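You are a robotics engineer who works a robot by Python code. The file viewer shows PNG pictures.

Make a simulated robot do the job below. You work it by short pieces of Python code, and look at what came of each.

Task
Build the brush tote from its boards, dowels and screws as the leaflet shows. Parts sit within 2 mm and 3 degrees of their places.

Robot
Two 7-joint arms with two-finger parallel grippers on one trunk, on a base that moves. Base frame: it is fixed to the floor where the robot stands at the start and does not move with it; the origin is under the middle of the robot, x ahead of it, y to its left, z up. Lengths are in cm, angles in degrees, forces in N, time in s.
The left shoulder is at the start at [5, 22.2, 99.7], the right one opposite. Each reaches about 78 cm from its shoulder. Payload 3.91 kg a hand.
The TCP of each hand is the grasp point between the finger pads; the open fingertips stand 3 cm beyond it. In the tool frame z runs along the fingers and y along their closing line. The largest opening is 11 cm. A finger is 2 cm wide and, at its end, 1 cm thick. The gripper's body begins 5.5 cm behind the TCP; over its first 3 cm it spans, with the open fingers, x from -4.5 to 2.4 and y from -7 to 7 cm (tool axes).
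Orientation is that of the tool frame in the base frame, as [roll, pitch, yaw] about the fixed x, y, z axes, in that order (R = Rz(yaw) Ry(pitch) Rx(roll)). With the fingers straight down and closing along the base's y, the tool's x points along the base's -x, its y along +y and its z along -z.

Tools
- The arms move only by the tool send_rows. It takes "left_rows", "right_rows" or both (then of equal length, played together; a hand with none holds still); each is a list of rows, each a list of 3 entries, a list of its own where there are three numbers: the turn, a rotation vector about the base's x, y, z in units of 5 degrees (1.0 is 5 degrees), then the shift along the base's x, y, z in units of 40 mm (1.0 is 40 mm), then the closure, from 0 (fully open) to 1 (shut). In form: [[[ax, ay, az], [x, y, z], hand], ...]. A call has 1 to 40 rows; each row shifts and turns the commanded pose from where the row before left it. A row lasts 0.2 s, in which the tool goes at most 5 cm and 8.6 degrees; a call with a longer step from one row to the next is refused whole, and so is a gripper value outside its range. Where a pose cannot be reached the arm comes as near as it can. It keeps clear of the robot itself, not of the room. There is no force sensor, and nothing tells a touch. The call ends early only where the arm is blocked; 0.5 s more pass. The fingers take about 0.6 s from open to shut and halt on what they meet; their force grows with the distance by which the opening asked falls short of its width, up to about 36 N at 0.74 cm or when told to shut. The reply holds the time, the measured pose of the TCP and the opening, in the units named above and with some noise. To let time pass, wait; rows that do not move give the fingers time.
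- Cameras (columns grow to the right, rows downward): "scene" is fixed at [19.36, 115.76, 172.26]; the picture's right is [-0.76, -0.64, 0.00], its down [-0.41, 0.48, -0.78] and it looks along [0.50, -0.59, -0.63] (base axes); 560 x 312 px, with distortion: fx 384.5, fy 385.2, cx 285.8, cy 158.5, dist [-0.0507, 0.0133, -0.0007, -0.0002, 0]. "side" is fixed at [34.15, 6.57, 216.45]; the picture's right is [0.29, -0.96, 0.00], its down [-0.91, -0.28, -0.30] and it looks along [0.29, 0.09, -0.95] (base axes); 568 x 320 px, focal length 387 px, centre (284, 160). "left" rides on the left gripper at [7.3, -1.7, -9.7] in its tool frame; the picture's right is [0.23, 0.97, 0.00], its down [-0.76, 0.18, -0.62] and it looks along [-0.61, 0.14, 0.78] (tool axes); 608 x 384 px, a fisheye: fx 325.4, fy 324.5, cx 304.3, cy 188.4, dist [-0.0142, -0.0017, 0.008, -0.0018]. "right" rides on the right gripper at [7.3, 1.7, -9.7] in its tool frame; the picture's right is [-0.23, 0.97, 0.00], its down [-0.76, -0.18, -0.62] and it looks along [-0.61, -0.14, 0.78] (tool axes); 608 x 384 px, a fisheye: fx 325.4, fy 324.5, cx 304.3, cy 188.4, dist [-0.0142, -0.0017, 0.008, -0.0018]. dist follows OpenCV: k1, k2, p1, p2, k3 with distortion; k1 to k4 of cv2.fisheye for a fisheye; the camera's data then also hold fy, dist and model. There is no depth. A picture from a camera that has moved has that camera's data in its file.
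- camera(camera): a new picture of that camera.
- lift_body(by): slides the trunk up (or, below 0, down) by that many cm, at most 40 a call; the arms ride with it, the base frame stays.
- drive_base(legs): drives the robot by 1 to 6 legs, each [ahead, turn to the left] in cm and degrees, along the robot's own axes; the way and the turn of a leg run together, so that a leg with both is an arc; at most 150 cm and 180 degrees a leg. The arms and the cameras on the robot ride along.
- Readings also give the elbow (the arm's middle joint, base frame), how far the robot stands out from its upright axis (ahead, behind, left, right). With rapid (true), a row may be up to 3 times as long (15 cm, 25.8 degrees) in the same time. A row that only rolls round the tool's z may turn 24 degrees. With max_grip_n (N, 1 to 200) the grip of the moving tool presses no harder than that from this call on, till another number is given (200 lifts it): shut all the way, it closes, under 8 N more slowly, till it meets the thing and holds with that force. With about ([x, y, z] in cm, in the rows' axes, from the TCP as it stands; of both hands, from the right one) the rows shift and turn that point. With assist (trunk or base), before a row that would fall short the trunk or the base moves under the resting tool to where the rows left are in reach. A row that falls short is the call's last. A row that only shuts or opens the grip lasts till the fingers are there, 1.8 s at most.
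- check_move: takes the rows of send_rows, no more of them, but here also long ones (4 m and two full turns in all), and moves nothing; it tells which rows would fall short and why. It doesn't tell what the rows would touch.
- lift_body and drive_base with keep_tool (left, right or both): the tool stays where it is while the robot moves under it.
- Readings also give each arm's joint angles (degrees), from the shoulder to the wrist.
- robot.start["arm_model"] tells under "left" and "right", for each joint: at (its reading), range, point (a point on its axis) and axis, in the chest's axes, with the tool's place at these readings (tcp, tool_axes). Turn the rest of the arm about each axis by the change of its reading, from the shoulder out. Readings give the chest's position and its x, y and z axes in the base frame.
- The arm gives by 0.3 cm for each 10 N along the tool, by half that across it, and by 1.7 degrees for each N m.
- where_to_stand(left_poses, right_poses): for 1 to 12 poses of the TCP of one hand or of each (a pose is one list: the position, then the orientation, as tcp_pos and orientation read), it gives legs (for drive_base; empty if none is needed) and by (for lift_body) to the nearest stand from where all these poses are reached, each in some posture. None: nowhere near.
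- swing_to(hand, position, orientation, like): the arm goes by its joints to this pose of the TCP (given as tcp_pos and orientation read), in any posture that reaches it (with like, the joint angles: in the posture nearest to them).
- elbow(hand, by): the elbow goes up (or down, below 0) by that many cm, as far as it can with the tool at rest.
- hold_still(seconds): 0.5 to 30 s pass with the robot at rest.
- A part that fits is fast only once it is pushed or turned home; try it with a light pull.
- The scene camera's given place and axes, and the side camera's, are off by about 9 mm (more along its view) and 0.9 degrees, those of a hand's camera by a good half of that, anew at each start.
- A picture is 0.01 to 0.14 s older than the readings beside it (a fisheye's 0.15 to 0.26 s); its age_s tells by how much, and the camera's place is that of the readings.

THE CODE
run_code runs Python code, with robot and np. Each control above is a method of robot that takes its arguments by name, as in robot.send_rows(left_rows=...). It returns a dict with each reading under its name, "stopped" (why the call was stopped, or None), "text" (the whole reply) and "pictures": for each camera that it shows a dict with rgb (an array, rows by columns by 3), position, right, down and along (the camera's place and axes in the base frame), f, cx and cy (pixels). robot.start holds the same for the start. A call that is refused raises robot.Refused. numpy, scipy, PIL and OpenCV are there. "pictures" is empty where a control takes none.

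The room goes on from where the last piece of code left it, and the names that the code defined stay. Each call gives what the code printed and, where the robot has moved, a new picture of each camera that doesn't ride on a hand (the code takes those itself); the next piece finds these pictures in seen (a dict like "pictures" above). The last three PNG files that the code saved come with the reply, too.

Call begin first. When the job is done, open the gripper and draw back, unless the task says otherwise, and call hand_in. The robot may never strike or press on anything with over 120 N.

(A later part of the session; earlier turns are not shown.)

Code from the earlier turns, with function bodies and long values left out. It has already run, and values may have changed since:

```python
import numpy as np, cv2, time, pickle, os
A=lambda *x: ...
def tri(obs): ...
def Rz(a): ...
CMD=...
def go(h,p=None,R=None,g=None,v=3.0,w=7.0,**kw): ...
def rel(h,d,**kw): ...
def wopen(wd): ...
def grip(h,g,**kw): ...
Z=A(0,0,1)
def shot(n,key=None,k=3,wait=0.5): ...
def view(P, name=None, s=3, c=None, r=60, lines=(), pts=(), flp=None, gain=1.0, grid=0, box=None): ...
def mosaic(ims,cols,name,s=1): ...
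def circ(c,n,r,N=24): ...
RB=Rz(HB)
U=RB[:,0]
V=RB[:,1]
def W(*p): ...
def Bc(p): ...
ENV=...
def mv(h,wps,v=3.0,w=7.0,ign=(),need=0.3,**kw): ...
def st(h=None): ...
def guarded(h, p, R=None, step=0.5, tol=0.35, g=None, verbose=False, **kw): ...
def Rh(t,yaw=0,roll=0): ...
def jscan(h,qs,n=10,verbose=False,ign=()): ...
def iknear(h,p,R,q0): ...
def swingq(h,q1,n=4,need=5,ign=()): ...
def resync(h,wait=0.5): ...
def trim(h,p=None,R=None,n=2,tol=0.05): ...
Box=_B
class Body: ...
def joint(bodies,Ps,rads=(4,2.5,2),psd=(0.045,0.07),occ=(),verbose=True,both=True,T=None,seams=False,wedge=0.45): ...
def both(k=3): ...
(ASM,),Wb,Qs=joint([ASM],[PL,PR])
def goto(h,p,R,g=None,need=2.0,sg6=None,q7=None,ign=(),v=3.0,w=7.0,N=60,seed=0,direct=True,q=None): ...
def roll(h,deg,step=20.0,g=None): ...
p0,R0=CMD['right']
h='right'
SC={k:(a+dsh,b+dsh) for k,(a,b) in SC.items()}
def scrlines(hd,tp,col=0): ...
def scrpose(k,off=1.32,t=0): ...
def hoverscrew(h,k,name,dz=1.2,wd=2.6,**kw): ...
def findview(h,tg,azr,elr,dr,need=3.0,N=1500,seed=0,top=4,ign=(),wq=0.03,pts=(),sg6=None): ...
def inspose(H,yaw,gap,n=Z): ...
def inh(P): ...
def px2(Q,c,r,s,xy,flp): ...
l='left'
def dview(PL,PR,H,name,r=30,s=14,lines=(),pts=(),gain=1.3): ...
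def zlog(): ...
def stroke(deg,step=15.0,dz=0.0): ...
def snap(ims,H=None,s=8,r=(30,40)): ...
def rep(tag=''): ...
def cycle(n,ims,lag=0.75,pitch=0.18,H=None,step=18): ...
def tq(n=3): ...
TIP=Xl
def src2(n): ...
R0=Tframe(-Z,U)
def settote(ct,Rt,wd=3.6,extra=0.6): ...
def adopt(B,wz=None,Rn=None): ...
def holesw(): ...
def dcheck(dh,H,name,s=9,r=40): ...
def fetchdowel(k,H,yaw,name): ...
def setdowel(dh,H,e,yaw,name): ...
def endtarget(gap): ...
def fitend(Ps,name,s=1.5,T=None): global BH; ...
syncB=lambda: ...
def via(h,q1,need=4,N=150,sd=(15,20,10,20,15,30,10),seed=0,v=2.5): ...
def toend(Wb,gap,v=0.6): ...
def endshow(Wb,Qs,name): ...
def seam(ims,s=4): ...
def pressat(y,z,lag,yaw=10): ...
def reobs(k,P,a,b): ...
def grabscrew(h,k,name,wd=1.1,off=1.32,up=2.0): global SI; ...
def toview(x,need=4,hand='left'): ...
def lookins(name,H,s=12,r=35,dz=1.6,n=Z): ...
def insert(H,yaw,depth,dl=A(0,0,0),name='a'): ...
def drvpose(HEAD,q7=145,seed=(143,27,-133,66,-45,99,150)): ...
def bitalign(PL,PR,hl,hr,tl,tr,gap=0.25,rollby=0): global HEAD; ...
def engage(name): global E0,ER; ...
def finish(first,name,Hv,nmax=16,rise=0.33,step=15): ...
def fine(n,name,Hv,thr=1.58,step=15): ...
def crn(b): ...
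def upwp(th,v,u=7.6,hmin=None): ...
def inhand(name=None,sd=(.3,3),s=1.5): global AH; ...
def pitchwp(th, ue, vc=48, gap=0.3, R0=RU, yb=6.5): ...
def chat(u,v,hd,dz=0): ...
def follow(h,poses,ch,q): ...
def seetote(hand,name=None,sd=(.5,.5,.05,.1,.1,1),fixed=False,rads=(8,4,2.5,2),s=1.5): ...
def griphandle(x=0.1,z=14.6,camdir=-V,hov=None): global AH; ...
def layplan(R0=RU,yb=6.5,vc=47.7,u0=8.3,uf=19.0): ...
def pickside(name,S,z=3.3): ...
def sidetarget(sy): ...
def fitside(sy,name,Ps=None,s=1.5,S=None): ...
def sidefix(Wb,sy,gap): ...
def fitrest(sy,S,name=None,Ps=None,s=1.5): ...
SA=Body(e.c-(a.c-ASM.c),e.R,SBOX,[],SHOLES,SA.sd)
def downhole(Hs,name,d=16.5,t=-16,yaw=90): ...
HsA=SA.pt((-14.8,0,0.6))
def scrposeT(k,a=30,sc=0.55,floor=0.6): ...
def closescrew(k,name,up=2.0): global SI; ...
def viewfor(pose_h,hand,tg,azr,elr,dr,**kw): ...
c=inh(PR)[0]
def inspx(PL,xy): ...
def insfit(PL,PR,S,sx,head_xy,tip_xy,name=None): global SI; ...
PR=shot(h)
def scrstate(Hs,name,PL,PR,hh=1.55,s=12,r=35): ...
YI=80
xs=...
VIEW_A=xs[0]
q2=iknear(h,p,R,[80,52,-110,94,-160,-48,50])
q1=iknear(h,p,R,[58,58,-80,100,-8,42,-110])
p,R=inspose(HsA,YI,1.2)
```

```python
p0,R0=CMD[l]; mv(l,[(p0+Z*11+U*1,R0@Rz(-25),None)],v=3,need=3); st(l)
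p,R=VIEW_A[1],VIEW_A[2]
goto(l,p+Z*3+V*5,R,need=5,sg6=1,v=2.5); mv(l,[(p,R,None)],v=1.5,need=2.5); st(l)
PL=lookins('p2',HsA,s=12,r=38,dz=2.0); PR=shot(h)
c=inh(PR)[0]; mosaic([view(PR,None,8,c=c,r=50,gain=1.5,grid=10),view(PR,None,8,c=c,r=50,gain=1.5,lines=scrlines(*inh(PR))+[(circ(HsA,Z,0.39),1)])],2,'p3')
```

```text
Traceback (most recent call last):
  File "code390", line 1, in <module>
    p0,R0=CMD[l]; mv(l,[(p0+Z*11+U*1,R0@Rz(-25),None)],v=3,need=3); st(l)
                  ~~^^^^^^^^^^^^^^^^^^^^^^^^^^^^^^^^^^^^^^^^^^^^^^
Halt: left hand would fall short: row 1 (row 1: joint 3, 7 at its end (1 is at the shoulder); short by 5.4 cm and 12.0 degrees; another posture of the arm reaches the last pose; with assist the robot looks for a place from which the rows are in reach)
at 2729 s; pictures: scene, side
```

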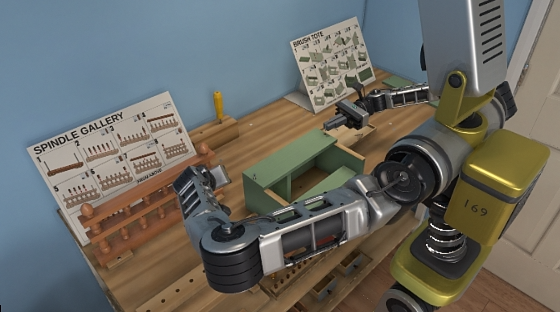

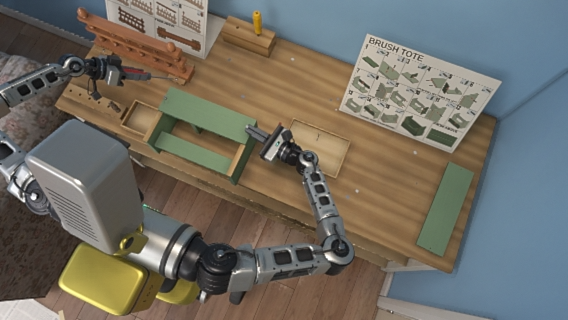

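```python
p0,R0=CMD[l]; mv(l,[(p0+Z*11+U*1,R0@Rz(35),None)],v=3,need=3); st(l)
p,R=VIEW_A[1],VIEW_A[2]
goto(l,p+Z*3+V*5,R,need=5,sg6=1,v=2.5); mv(l,[(p,R,None)],v=1.5,need=2.5); st(l)
PL=lookins('p2',HsA,s=12,r=38,dz=2.0); PR=shot(h)
c=inh(PR)[0]; mosaic([view(PR,None,8,c=c,r=50,gain=1.5,grid=10),view(PR,None,8,c=c,r=50,gain=1.5,lines=scrlines(*inh(PR))+[(circ(HsA,Z,0.39),1)])],2,'p3')
```

```text
left B [18.17 73.87 28.74] w 2.67 q [ 119.   78. -116.  100.  -58.   50.  137.] el [-19.  93.  41.] err [0.07 0.03 0.27] [-0.1 -0.2 -0.1]
left B [ 3.87 36.8  23.58] w 2.67 q [ 103.   34. -114.  117.  -41.   18.  150.] el [-1. 79. 43.] err [-0.11  0.16  0.22] [-0.1  0.  -0.1]
at 2736 s; pictures: scene, side, p2.png, p3.png
```

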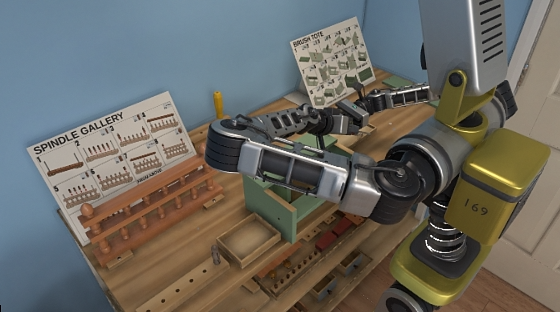

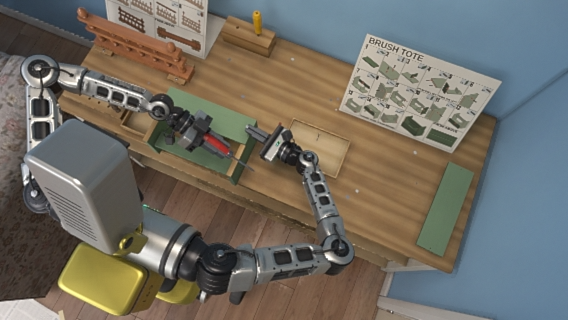

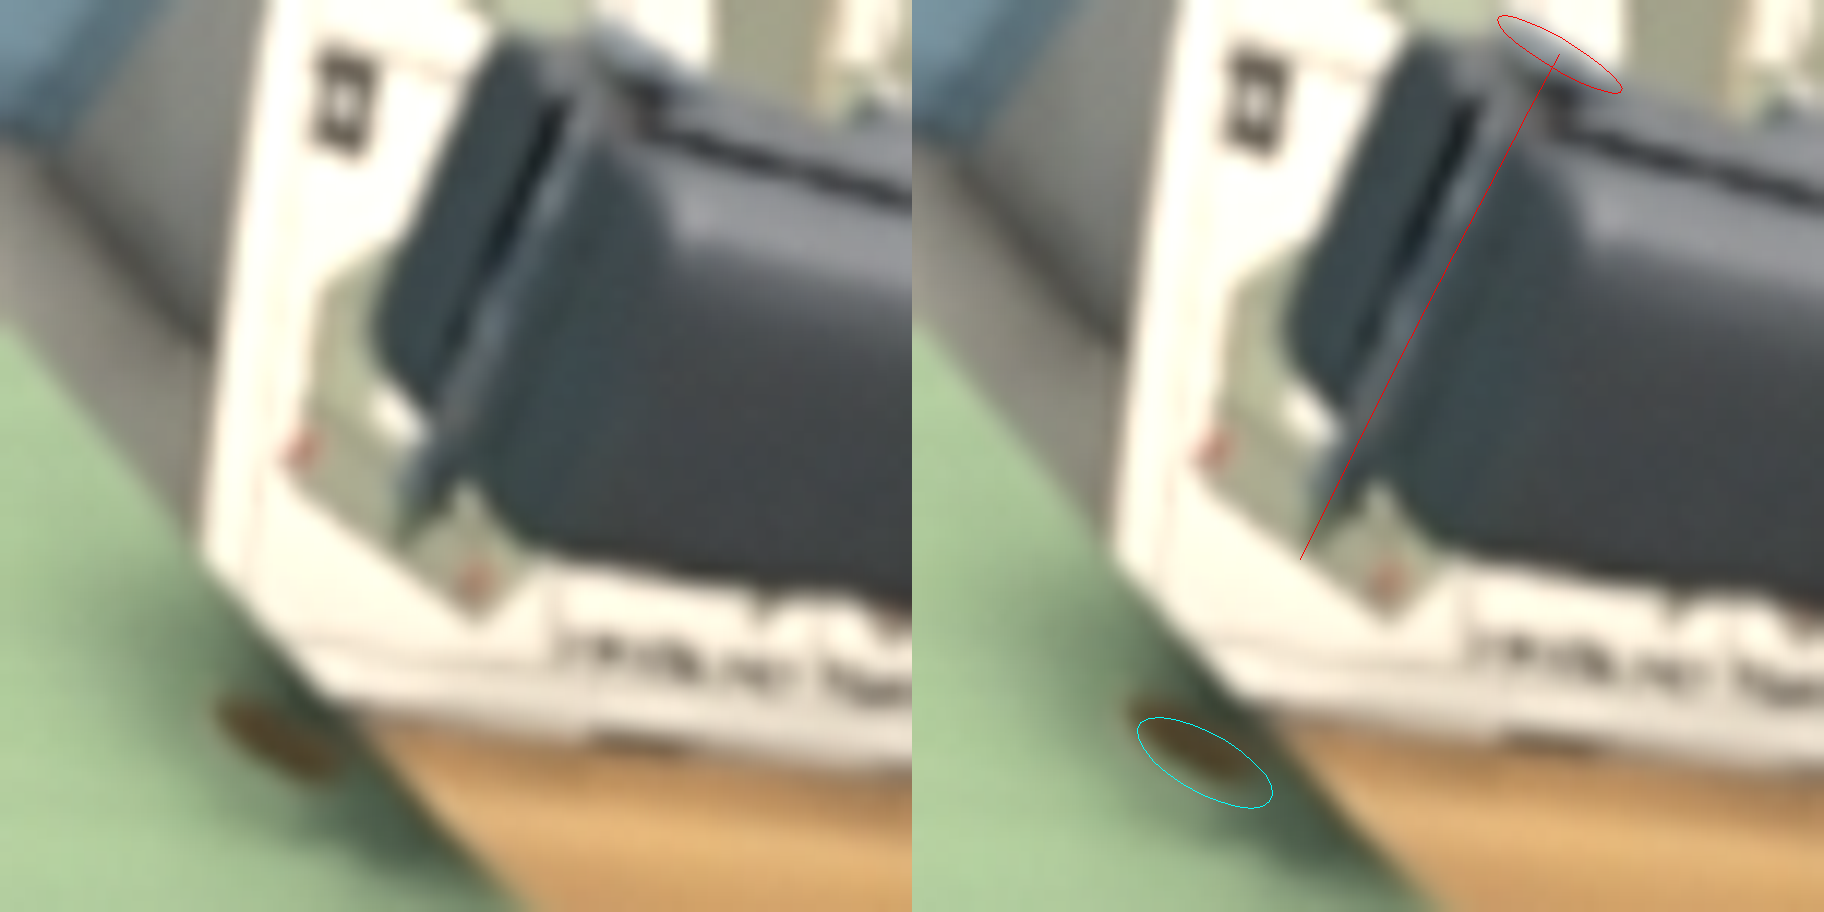

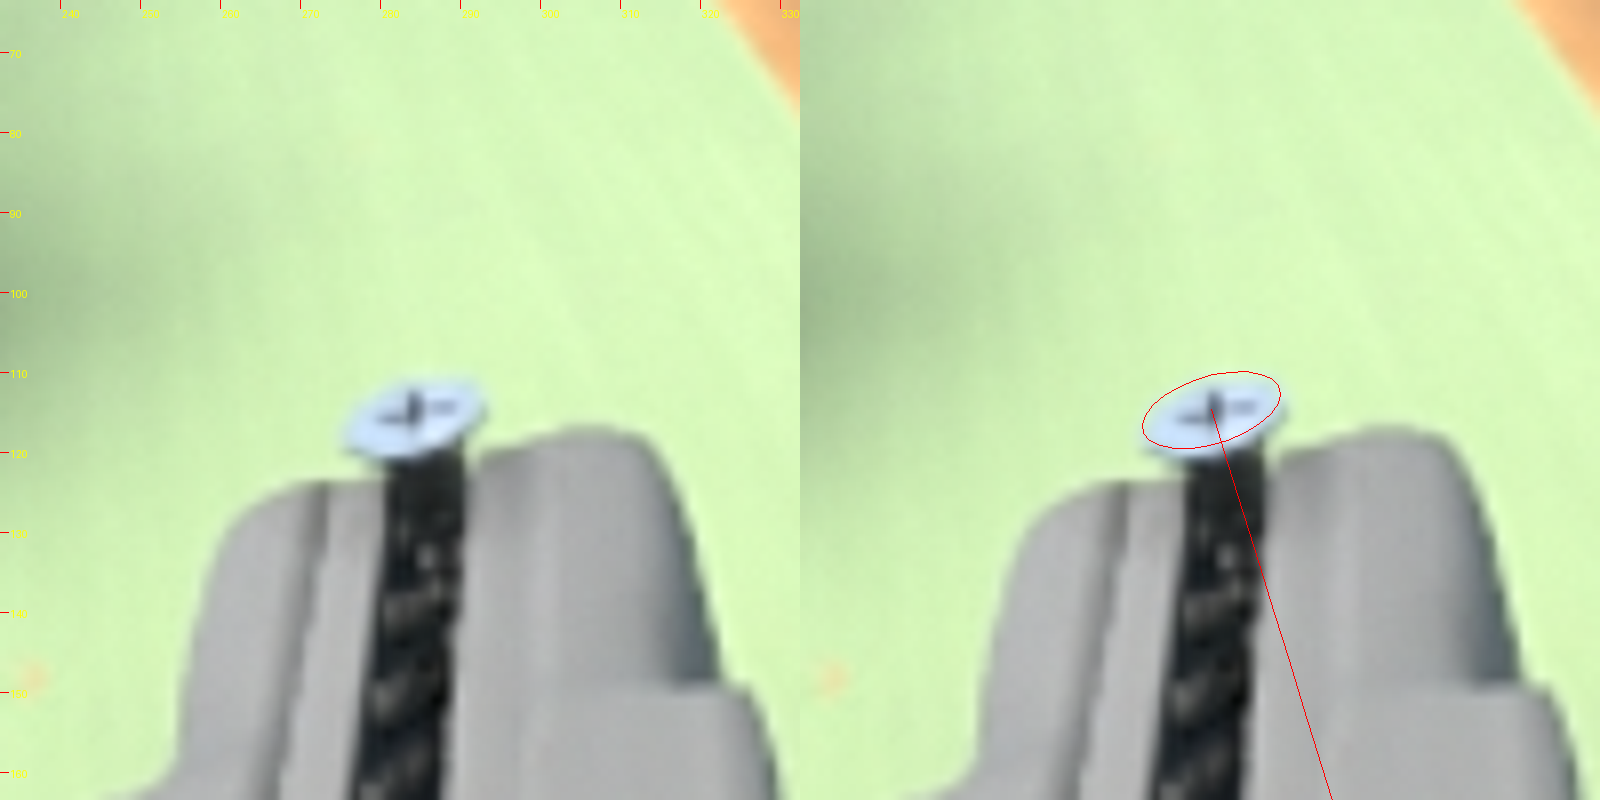

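```python
X,Hs,Qs=insfit(PL,PR,SA,-1,(643,52),(394,546),'p4')
```

```text
body 0 d [ 0.  0.  0. -0.  0.  0.] sd [0. 0. 0. 0. 0. 0.] n [149, 412]
  pics [array([-0.08, -0.07, -0.08,  0.01, -0.02, -0.06]), array([-0.08,  0.05, -0.08, -0.11,  0.05, -0.08])] score 232
head px in right [283.7 115.1] len 2.99 axis [-0.    0.01  1.  ] tip-hole [-0.14 -0.    1.34]
at 2736 s; pictures: p4.png
```

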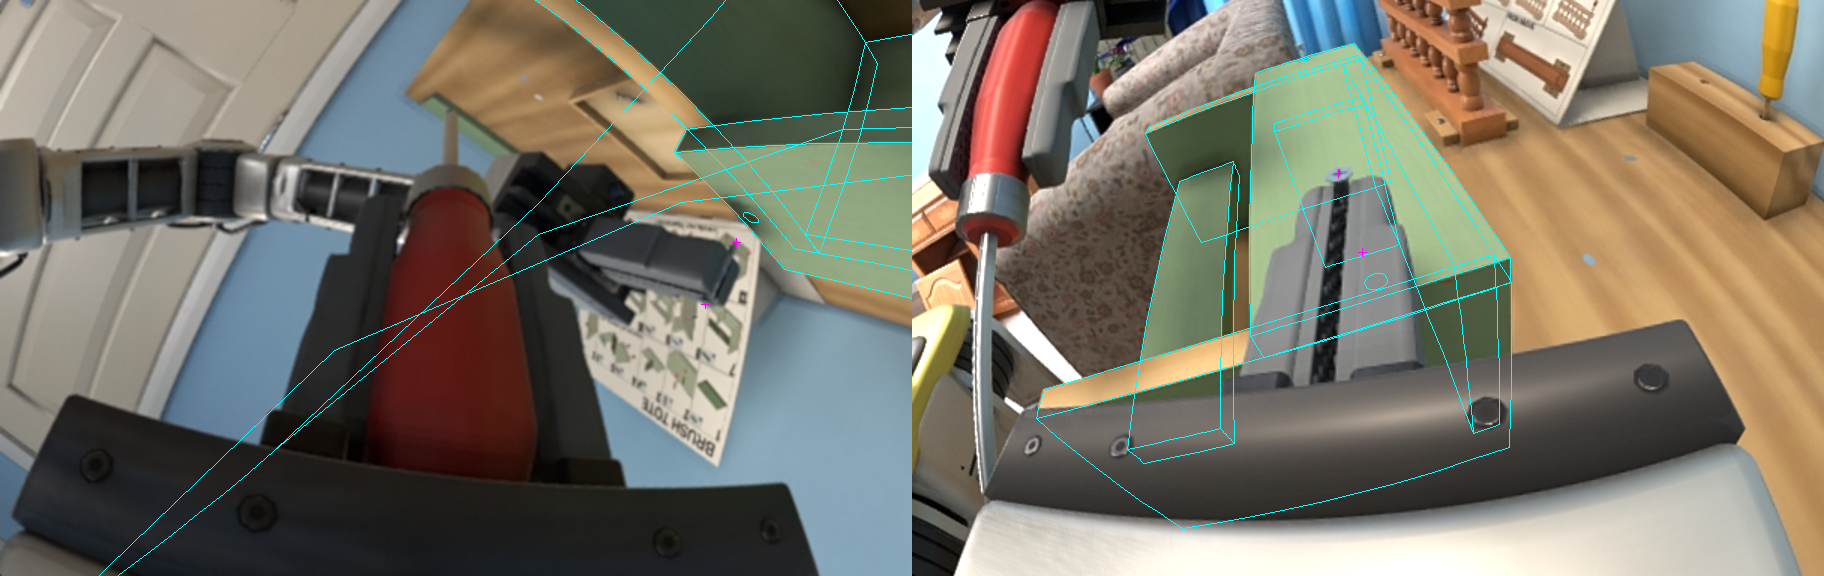

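```python
T=Qs[1]['tool']; SI=[T[1].T@(x-T[0]) for x in X]; print(SI)
rel(h,Hs+Z*0.2-X[1],v=0.4); st(h)
PL=lookins('p5',HsA,s=12,r=38,dz=1.5); PR=shot(h)
def insauto(PL,PR,S,sx):
    fixed=Body(ASM.c,ASM.R,ASM.boxes+[b.inv(ASM.c,ASM.R) for b in S.wb()],[],[(ASM.loc(S.pt(c)),ASM.R.T@S.R@n,r) for c,n,r in S.holes],[1e-4]*6)
    L_,Wb,Qs=joint([fixed],[PL,PR],psd=(0.12,0.2),verbose=False); p,R=Qs[1]['tool']; d=p+R@SI[1]-S.pt((sx*14.8,0,0.6)); print('tip-hole by right cam',(d@RB).round(2)); return d
d=insauto(PL,PR,SA,-1)
```

```text
[array([1.35, 0.  , 2.67]), array([-1.63,  0.  ,  2.9 ])]
right B [13.86 30.19 16.09] w 0.31 q [  52.   57.  -77.   95.  -10.   42. -111.] el [-12.  -4.  27.] err [-0.18  0.02 -0.15] [-0.1 -0.3 -0.1]
tip-hole by right cam [0.01 0.02 0.18]
at 2738 s; pictures: scene, side, p5.png
```

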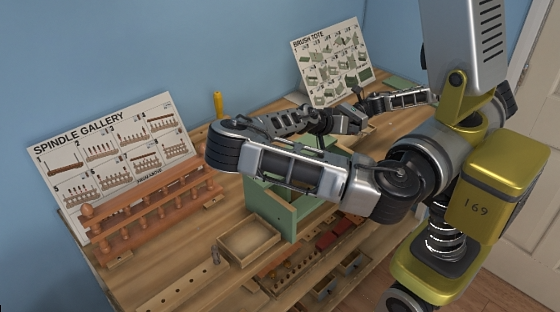

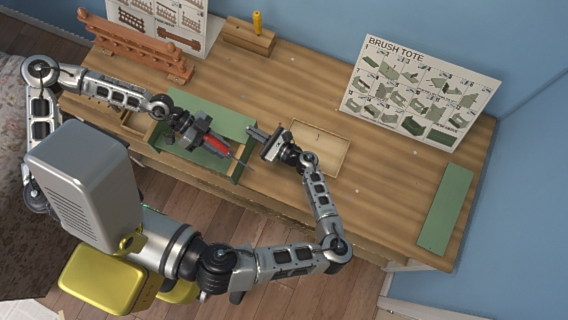

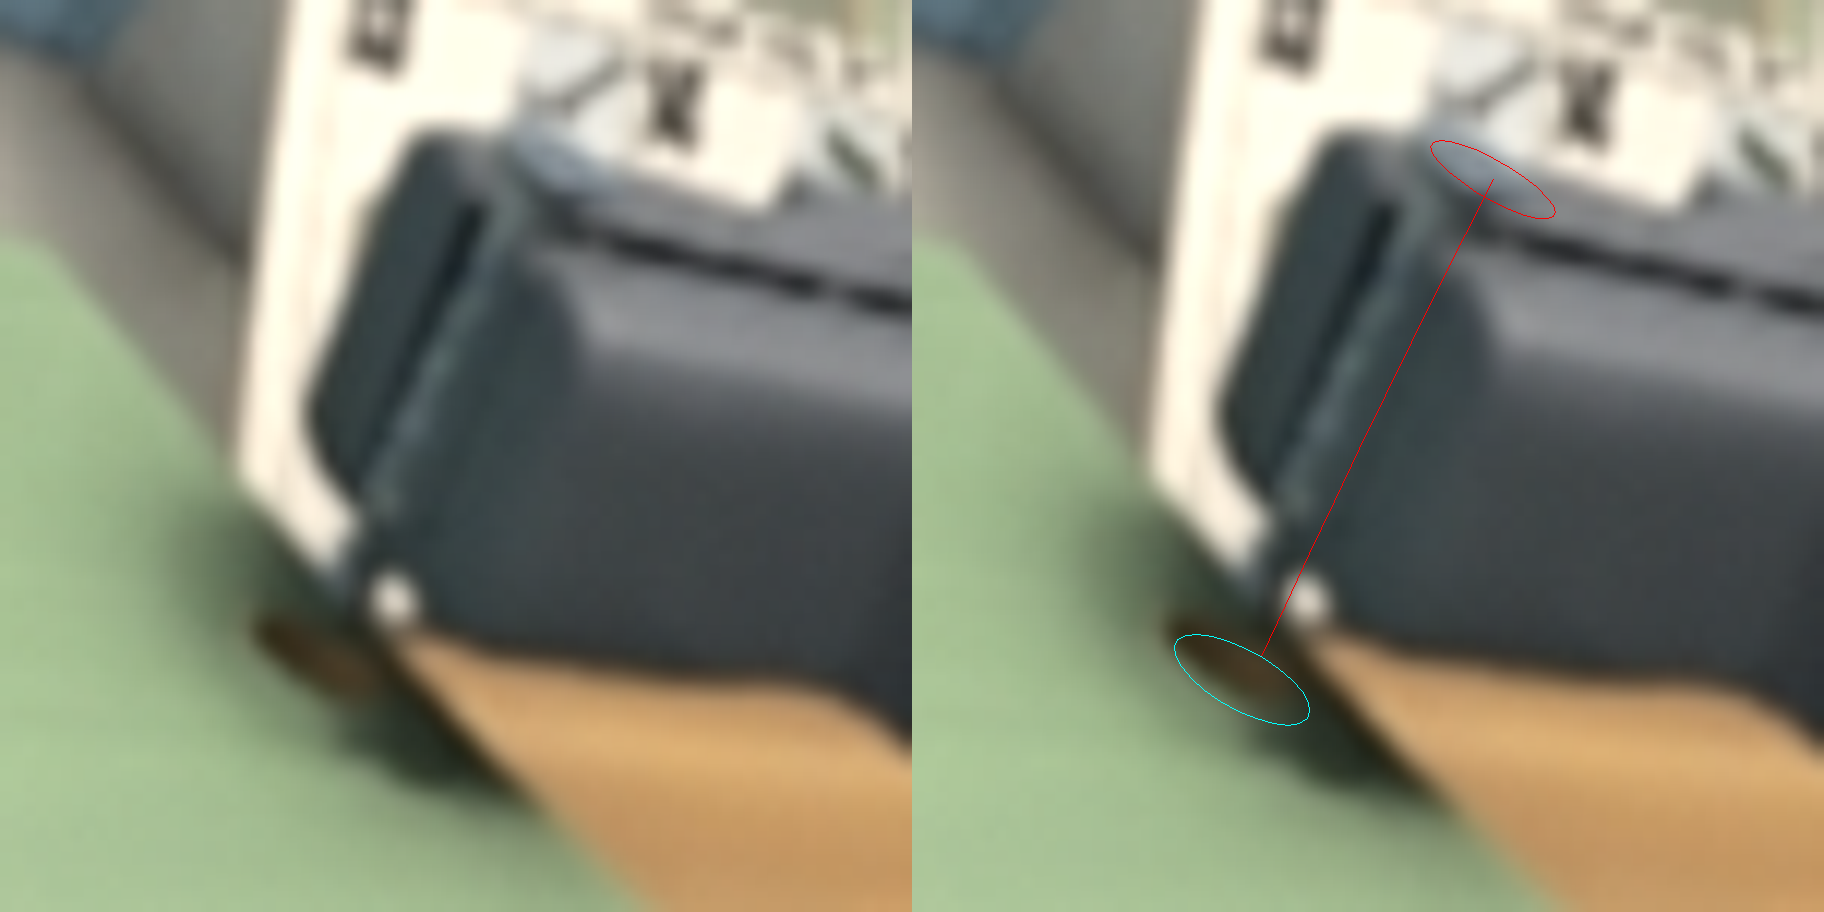

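```python
ok=guarded(h,CMD[h][0]-d-Z*0.56,step=0.18,tol=0.16,verbose=True); st(h)
PL=lookins('p6',HsA,s=12,r=38,dz=1.2); PR=shot(h); d=insauto(PL,PR,SA,-1)
```

```text
lag [0.03, 0.04, 0.04, 0.13, 0.16]
right B [14.03 30.25 15.52] w 0.31 q [  51.   56.  -77.   93.  -10.   42. -112.] el [-12.  -4.  27.] err [0.01 0.1  0.02] [-0.1 -0.3 -0.2]
tip-hole by right cam [ 0.05 -0.03 -0.57]
at 2742 s; pictures: scene, side, p6.png
```

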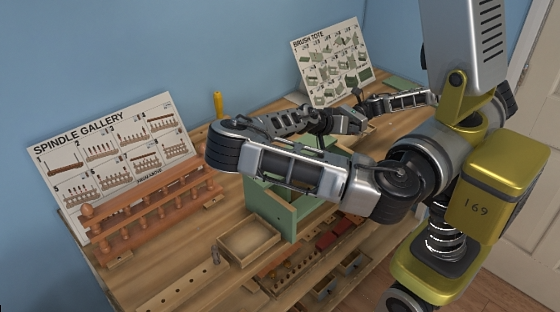

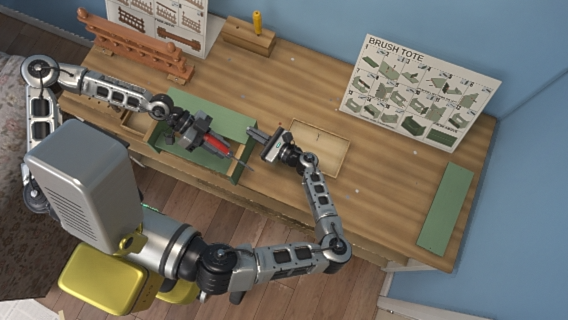

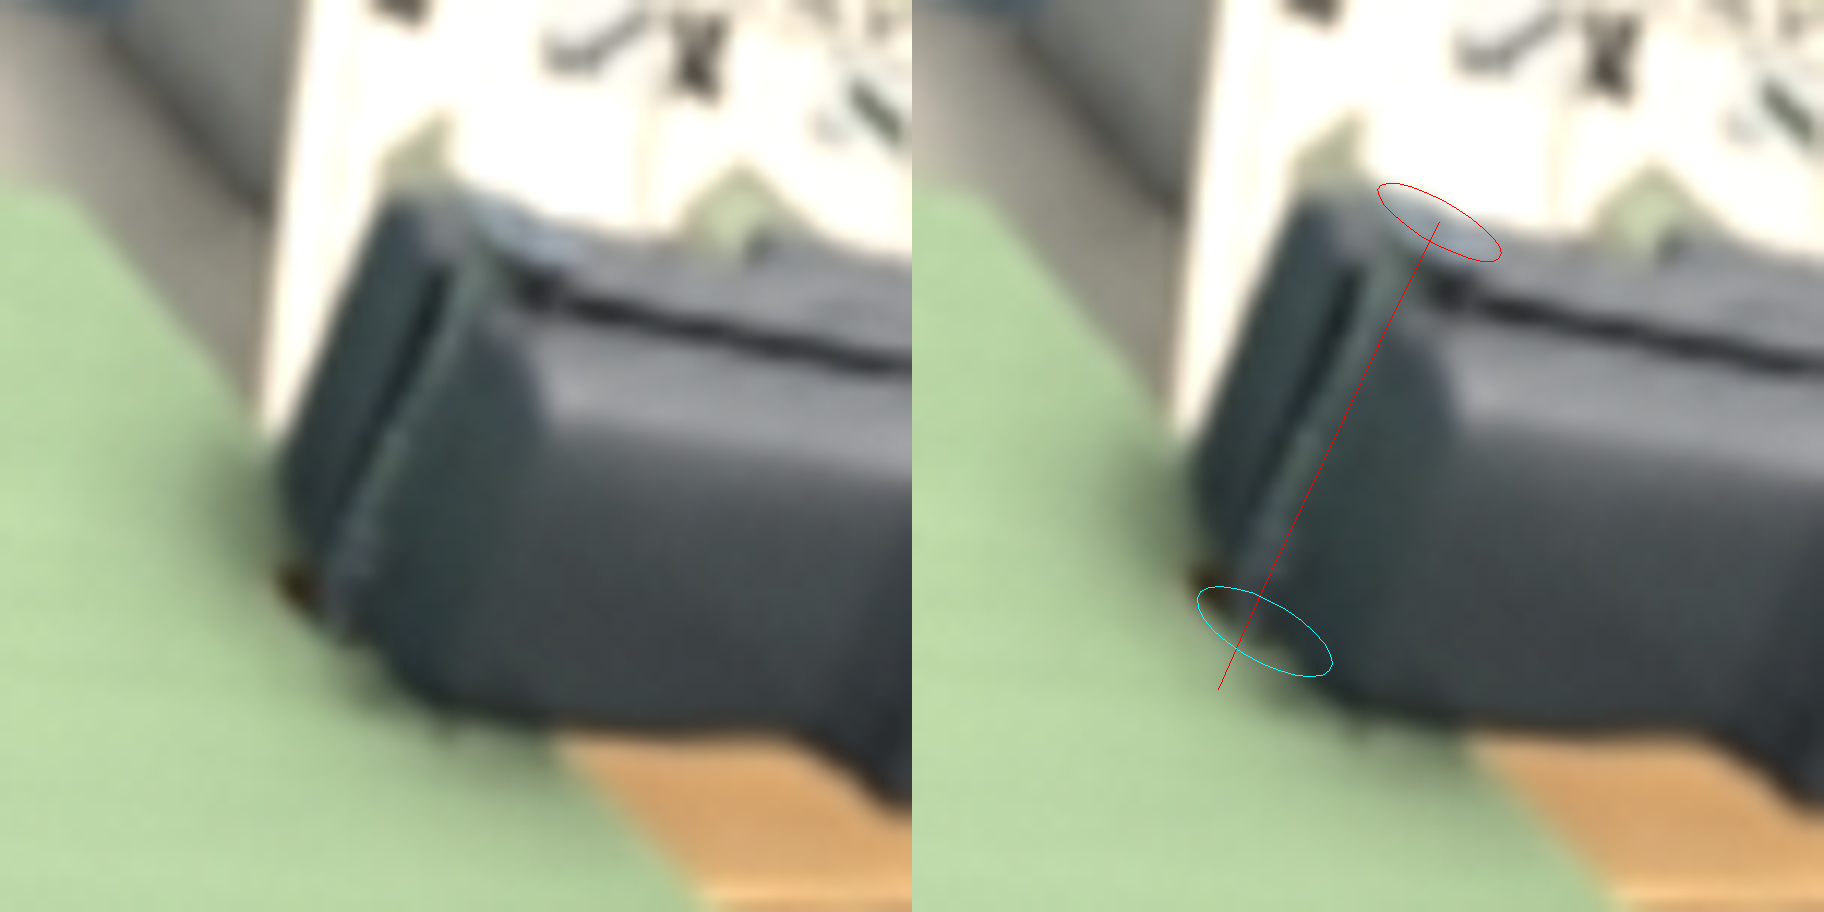

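```python
grip(h,wopen(1.1),max_grip_n=200); rel(h,Z*0.25,v=0.3); grip(h,wopen(2.2))
p,R=CMD[h]; go(h,p-R[:,2]*1.5+Z*1.0,R,v=0.7); p,R=CMD[h]; go(h,p-R[:,2]*2+Z*2.5,R,v=1)
PL=shot('left'); PR=shot(h); scrstate(HsA,'p7',PL,PR)
ENV['scrA']=Box(HsA+Z*0.8,np.eye(3),(0.8,0.8,1.6))
L_,Wb,Qs=fitrest(-1,SA,None,[PL,PR])
```

```text
body 0 d [ 0.02 -0.02  0.   -0.    0.    0.03] sd [0.05 0.05 0.   0.02 0.02 0.12] n [47, 197]
  body 1 d [ 0.02 -0.02 -0.    0.01 -0.    0.1 ] sd [0.05 0.05 0.   0.02 0.02 0.11] n [116, 157]
  pics [array([-0.05, -0.05, -0.05, -0.06,  0.02, -0.  ]), array([ 0.04,  0.07,  0.01, -0.11,  0.12, -0.05])] score 216
  hole at v=33 minus pilot: du -0.01 dv -0.04
  hole at v=63 minus pilot: du -0.08 dv -0.04
at 2747 s; pictures: scene, side, p7.png
```

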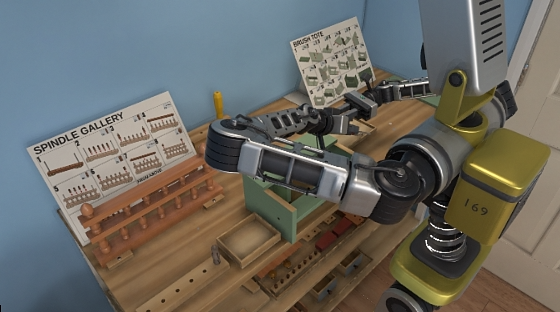

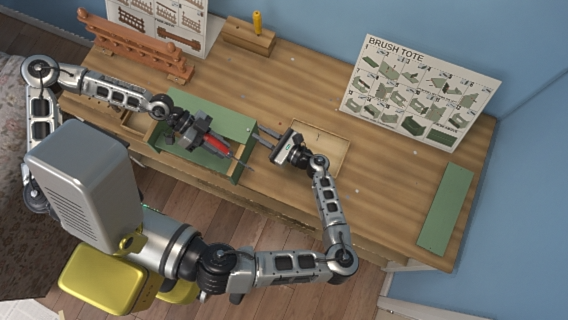

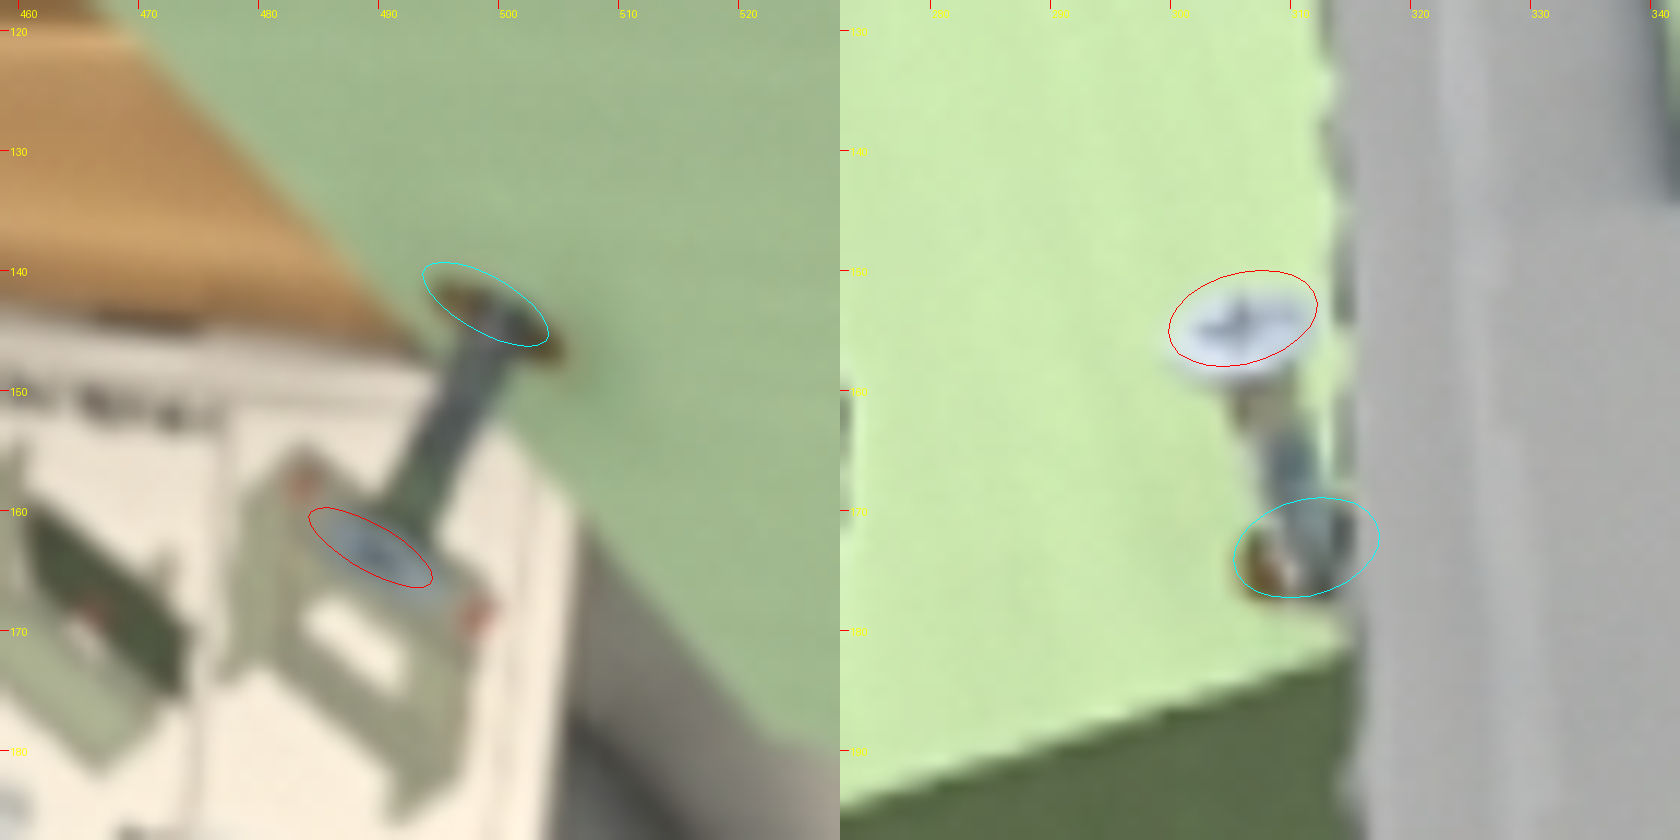

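```python
print(src2('zlog')); print(src2('rep')); print(src2('snap'))
p,R=CMD[h]; mv(h,[(W(13,24,15),Rh(85,80,180),wopen(8))],v=2); st(h)
HEAD=HsA+Z*1.52
Rd,qd=drvpose(HEAD); print(qd.round(0),Bc(HEAD+Z*2-Rd@TIP))
p0,R0=CMD[l]; mv(l,[(p0+Z*7+V*5,R0@Rz(20),None)],v=2.5,need=2.5)
goto(l,HEAD+Z*6-Rd@TIP,Rd,need=4,sg6=1,v=2.5,q=iknear(l,HEAD+Z*6-Rd@TIP,Rd,qd)); st(l)
mv(l,[(HEAD+Z*0.8-Rd@TIP,Rd,None)],v=1.2,need=0.3); trim(l,HEAD+Z*0.8-Rd@TIP,Rd); st(l)
PL,PR=both(); dview(PL,PR,HEAD+Z*0.3,'p8',pts=[HEAD,PL['tool'][0]+PL['tool'][1]@TIP])
```

```text
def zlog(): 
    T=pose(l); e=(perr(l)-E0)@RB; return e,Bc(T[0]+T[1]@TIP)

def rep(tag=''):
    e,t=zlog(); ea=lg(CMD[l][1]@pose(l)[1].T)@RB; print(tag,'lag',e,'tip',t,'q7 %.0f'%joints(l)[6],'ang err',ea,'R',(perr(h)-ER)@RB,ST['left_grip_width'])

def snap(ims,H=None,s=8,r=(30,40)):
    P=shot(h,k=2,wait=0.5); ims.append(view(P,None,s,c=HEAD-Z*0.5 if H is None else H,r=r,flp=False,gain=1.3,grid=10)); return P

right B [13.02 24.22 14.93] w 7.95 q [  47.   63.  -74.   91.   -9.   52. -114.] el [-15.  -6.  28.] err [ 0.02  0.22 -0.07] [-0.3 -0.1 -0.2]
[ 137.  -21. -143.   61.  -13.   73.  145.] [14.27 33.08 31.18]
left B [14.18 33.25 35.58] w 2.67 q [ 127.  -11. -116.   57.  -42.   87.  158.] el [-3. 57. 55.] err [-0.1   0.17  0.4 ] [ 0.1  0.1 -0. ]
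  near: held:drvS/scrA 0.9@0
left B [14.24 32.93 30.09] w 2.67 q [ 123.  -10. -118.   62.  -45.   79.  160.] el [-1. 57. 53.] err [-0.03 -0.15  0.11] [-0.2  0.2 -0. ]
at 2757 s; pictures: scene, side, p8.png
```

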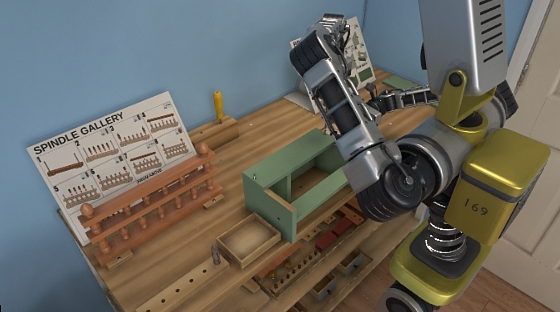

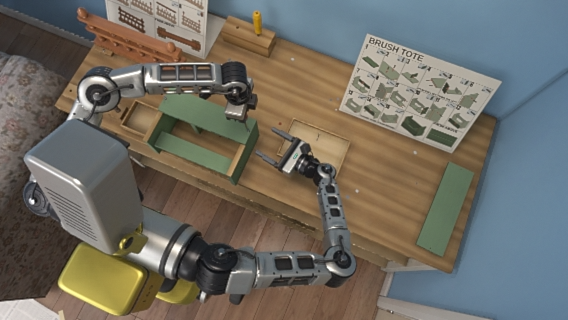

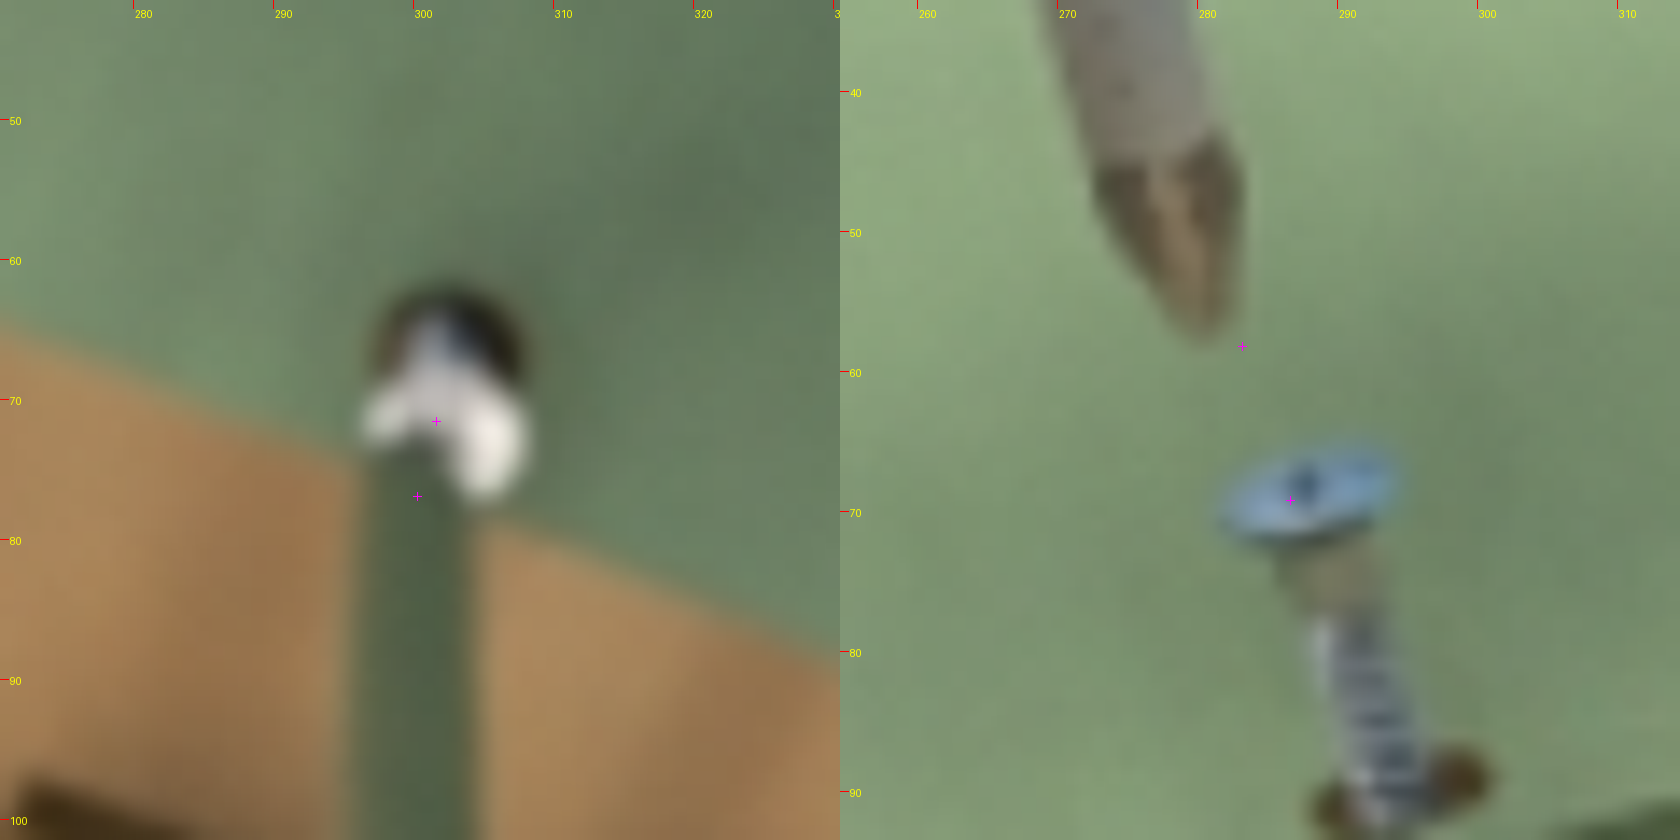

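```python
hl,hr,tr=A(302.3,72.0),A(288.0,68.7),A(280.3,58.2)
Xh,e=tri([(PL,hl),(PR,hr)]); print('head',Bc(Xh),e)
for tl in ((300.3,76),(300.3,74.5),(300.3,73.3),(299.5,76)):
    Xt,e2=tri([(PL,A(tl)),(PR,tr)]); print(tl,Bc(Xt),e2,'move',(Xh-Xt)@RB,'in tool',PL['tool'][1].T@(Xt-PL['tool'][0]))
print(A(PL['right'])@RB,A(PL['down'])@RB,A(PR['right'])@RB,A(PR['down'])@RB)
view(PL,'p9',8,box=(265,55,335,150),gain=1.3,grid=10)
```

```text
head [14.45 32.96 15.74] [0.21, 0.26]
(300.3, 76) [14.26 32.88 16.56] [0.87, 1.07] move [ 0.19  0.08 -0.82] in tool [-0.03  0.   13.42]
(300.3, 74.5) [14.24 32.97 16.52] [0.56, 0.67] move [ 0.21 -0.02 -0.79] in tool [ 0.06  0.   13.45]
(300.3, 73.3) [14.22 33.05 16.5 ] [0.3, 0.36] move [ 0.22 -0.09 -0.76] in tool [ 0.14  0.   13.48]
(299.5, 76) [14.23 32.86 16.56] [0.51, 0.62] move [ 0.22  0.1  -0.83] in tool [-0.05 -0.03 13.41]
[ 0.91  0.41 -0.  ] [ 0.32 -0.71  0.63] [ 0.96 -0.19 -0.22] [-0.29 -0.65 -0.7 ]
at 2757 s; pictures: p9.png
```

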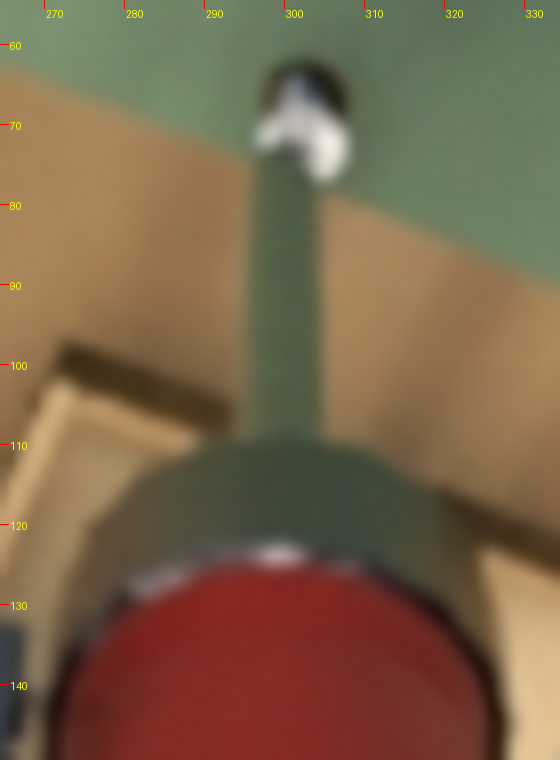

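```python
PP_=[(PL,PR)]
for i in range(2):
    roll(l,90,step=18); PP_.append(both())
mosaic([view(Q,None,12,c=HEAD+Z*0.4,r=(26,26),gain=1.3,grid=10) for pr in zip(*PP_) for Q in pr],3,'q1'); st(l)
```

```text
left B [14.35 32.96 30.05] w 2.67 q [109.  -6. -96.  62. -69.  92. -11.] el [ 1. 59. 47.] err [ 0.08 -0.12  0.07] [ 0.2 -0.1  0.4]
at 2761 s; pictures: scene, side, q1.png
```

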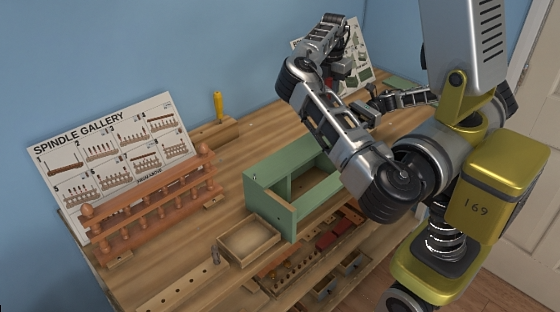

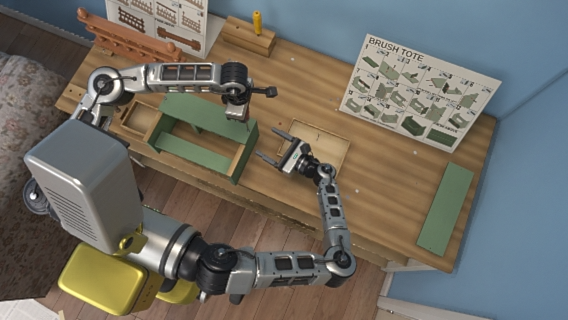

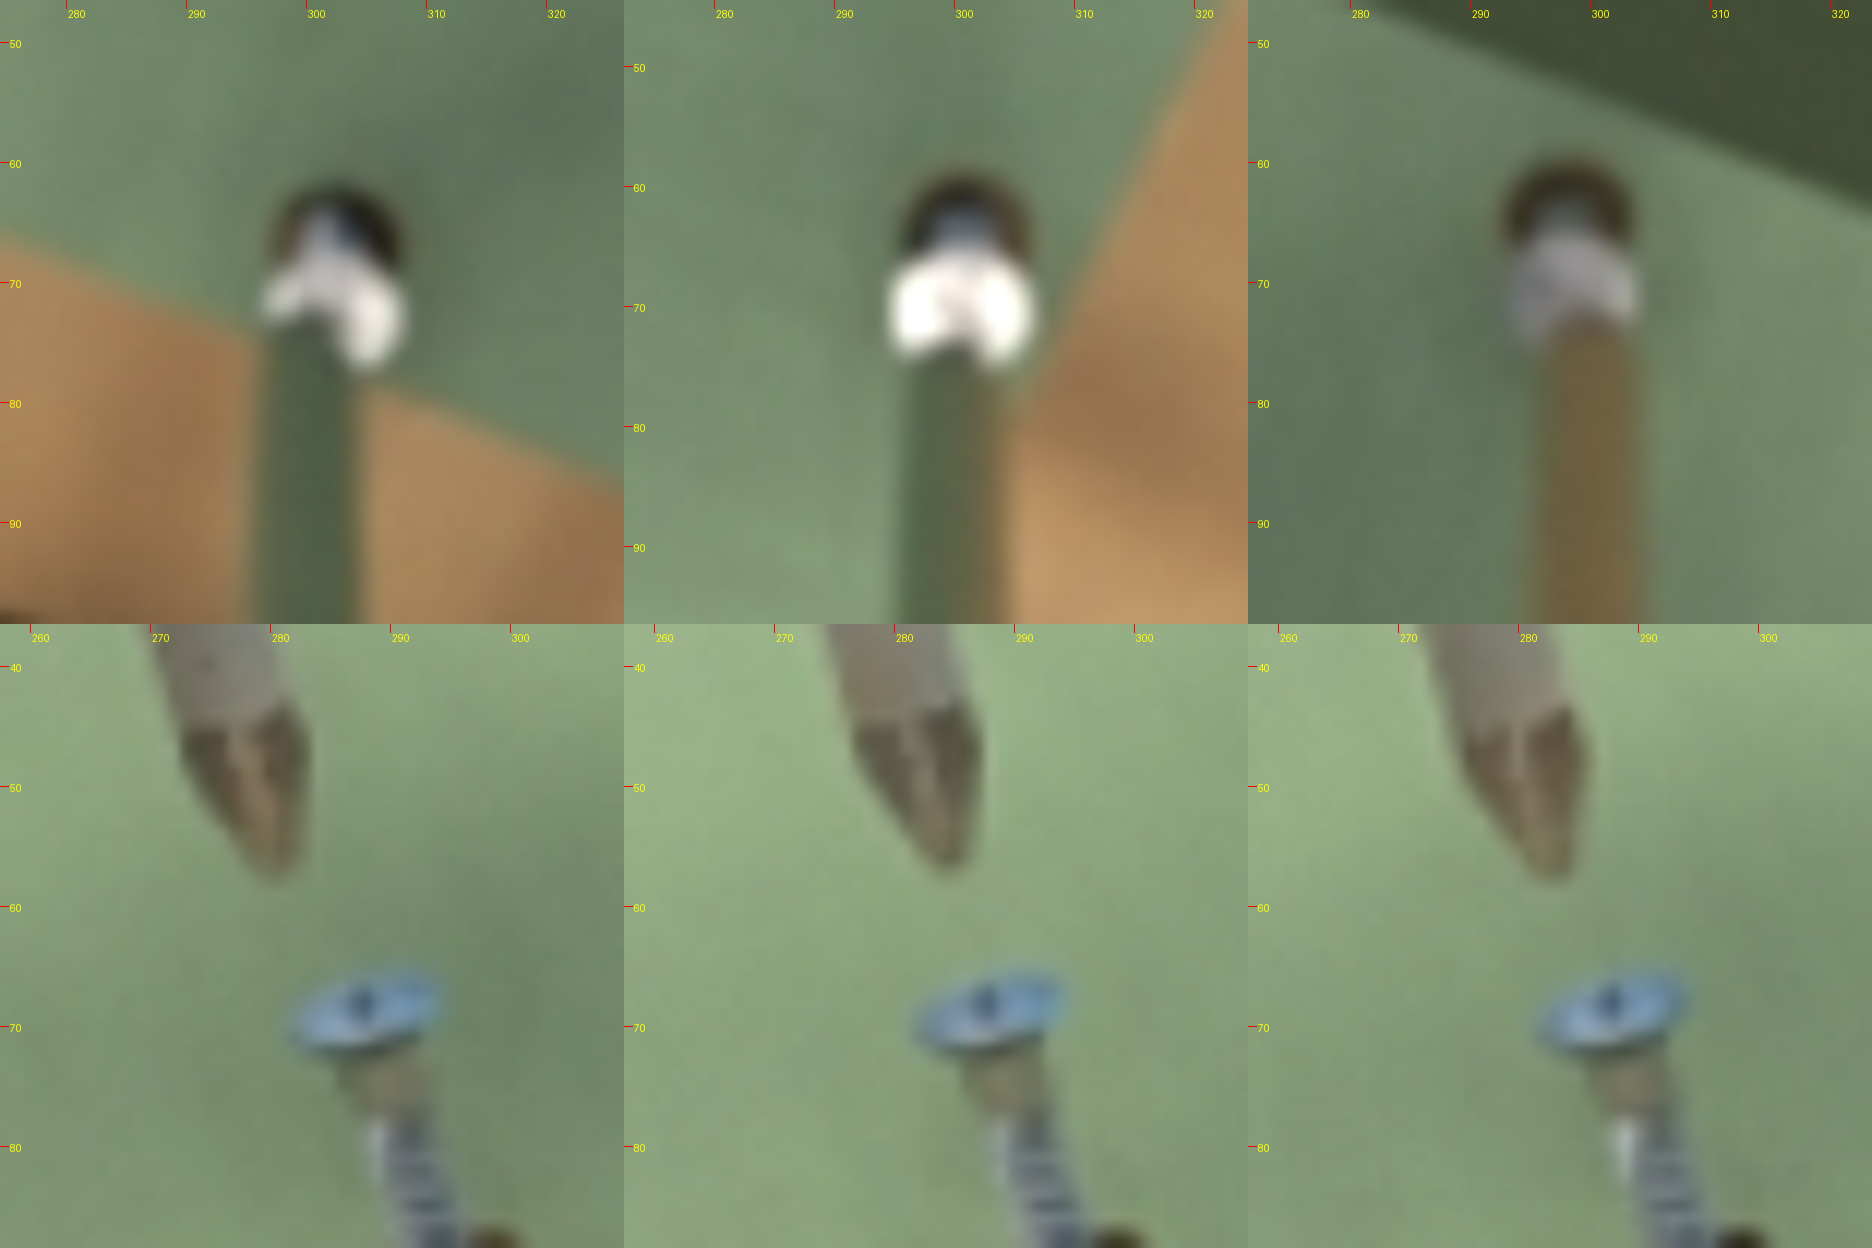

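```python
PL1,PR1=PP_[1]; Xh,e=tri([(PL1,A(300.6,70.3)),(PR1,hr)]); print('head',Bc(Xh),e)
for tl in ((300.3,76),(300.3,74.5),(300.3,73.3)):
    Xt,e2=tri([(PL1,A(tl)),(PR1,A(284.5,57.6))]); print(tl,Bc(Xt),e2,'move',(Xh-Xt)@RB,'in tool',PL1['tool'][1].T@(Xt-PL1['tool'][0]))
PL2,PR2=PP_[2]; Xh,e=tri([(PL2,A(298.2,70.7)),(PR2,hr)]); print('head',Bc(Xh),e)
for tl in ((300.3,76),(300.3,74.5),(300.3,73.3)):
    Xt,e2=tri([(PL2,A(tl)),(PR2,A(283.0,58.3))]); print(tl,Bc(Xt),e2,'move',(Xh-Xt)@RB,'in tool',PL2['tool'][1].T@(Xt-PL2['tool'][0]))
```

```text
head [14.41 32.87 15.77] [0.65, 0.81]
(300.3, 76) [14.33 32.81 16.56] [1.64, 2.04] move [ 0.09  0.06 -0.79] in tool [ 0.06  0.1  13.43]
(300.3, 74.5) [14.37 32.85 16.53] [0.99, 1.23] move [ 0.04  0.02 -0.76] in tool [ 0.12  0.06 13.47]
(300.3, 73.3) [14.41 32.89 16.5 ] [0.48, 0.59] move [ 0.01 -0.02 -0.73] in tool [ 0.16  0.03 13.49]
head [14.46 32.91 15.75] [0.08, 0.09]
(300.3, 76) [14.29 32.99 16.46] [0.81, 0.99] move [ 0.16 -0.08 -0.71] in tool [-0.09  0.02 13.59]
(300.3, 74.5) [14.32 32.87 16.49] [0.41, 0.5] move [ 0.14  0.03 -0.75] in tool [ 0.03  0.02 13.56]
(300.3, 73.3) [14.34 32.79 16.52] [0.09, 0.11] move [ 0.12  0.12 -0.77] in tool [ 0.12  0.02 13.53]
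at 2761 s; pictures: none, as the robot has not moved
```

```python
TIP=A(0.13,0.02,13.5); TIPL=A(300.3,73.5)
bitalign(PL2,PR2,(298.2,70.7),hr,TIPL,(283.0,58.3),gap=0.3,rollby=-90)
PL,PR=both(); dview(PL,PR,HEAD+Z*0.1,'q2',r=24,s=18); st(l)
```

```text
head [14.46 32.91 15.75] [0.08, 0.09] tip [14.33 32.8  16.51] [0.14, 0.18] move [ 0.12  0.11 -0.77]
left B [14.31 32.93 29.35] w 2.67 q [ 114.   -8. -106.   62.  -60.   86.   76.] el [ 0. 58. 50.] err [ 0.04 -0.12 -0.16] [ 0.4  0.3 -0.2]
at 2764 s; pictures: scene, side, q2.png
```

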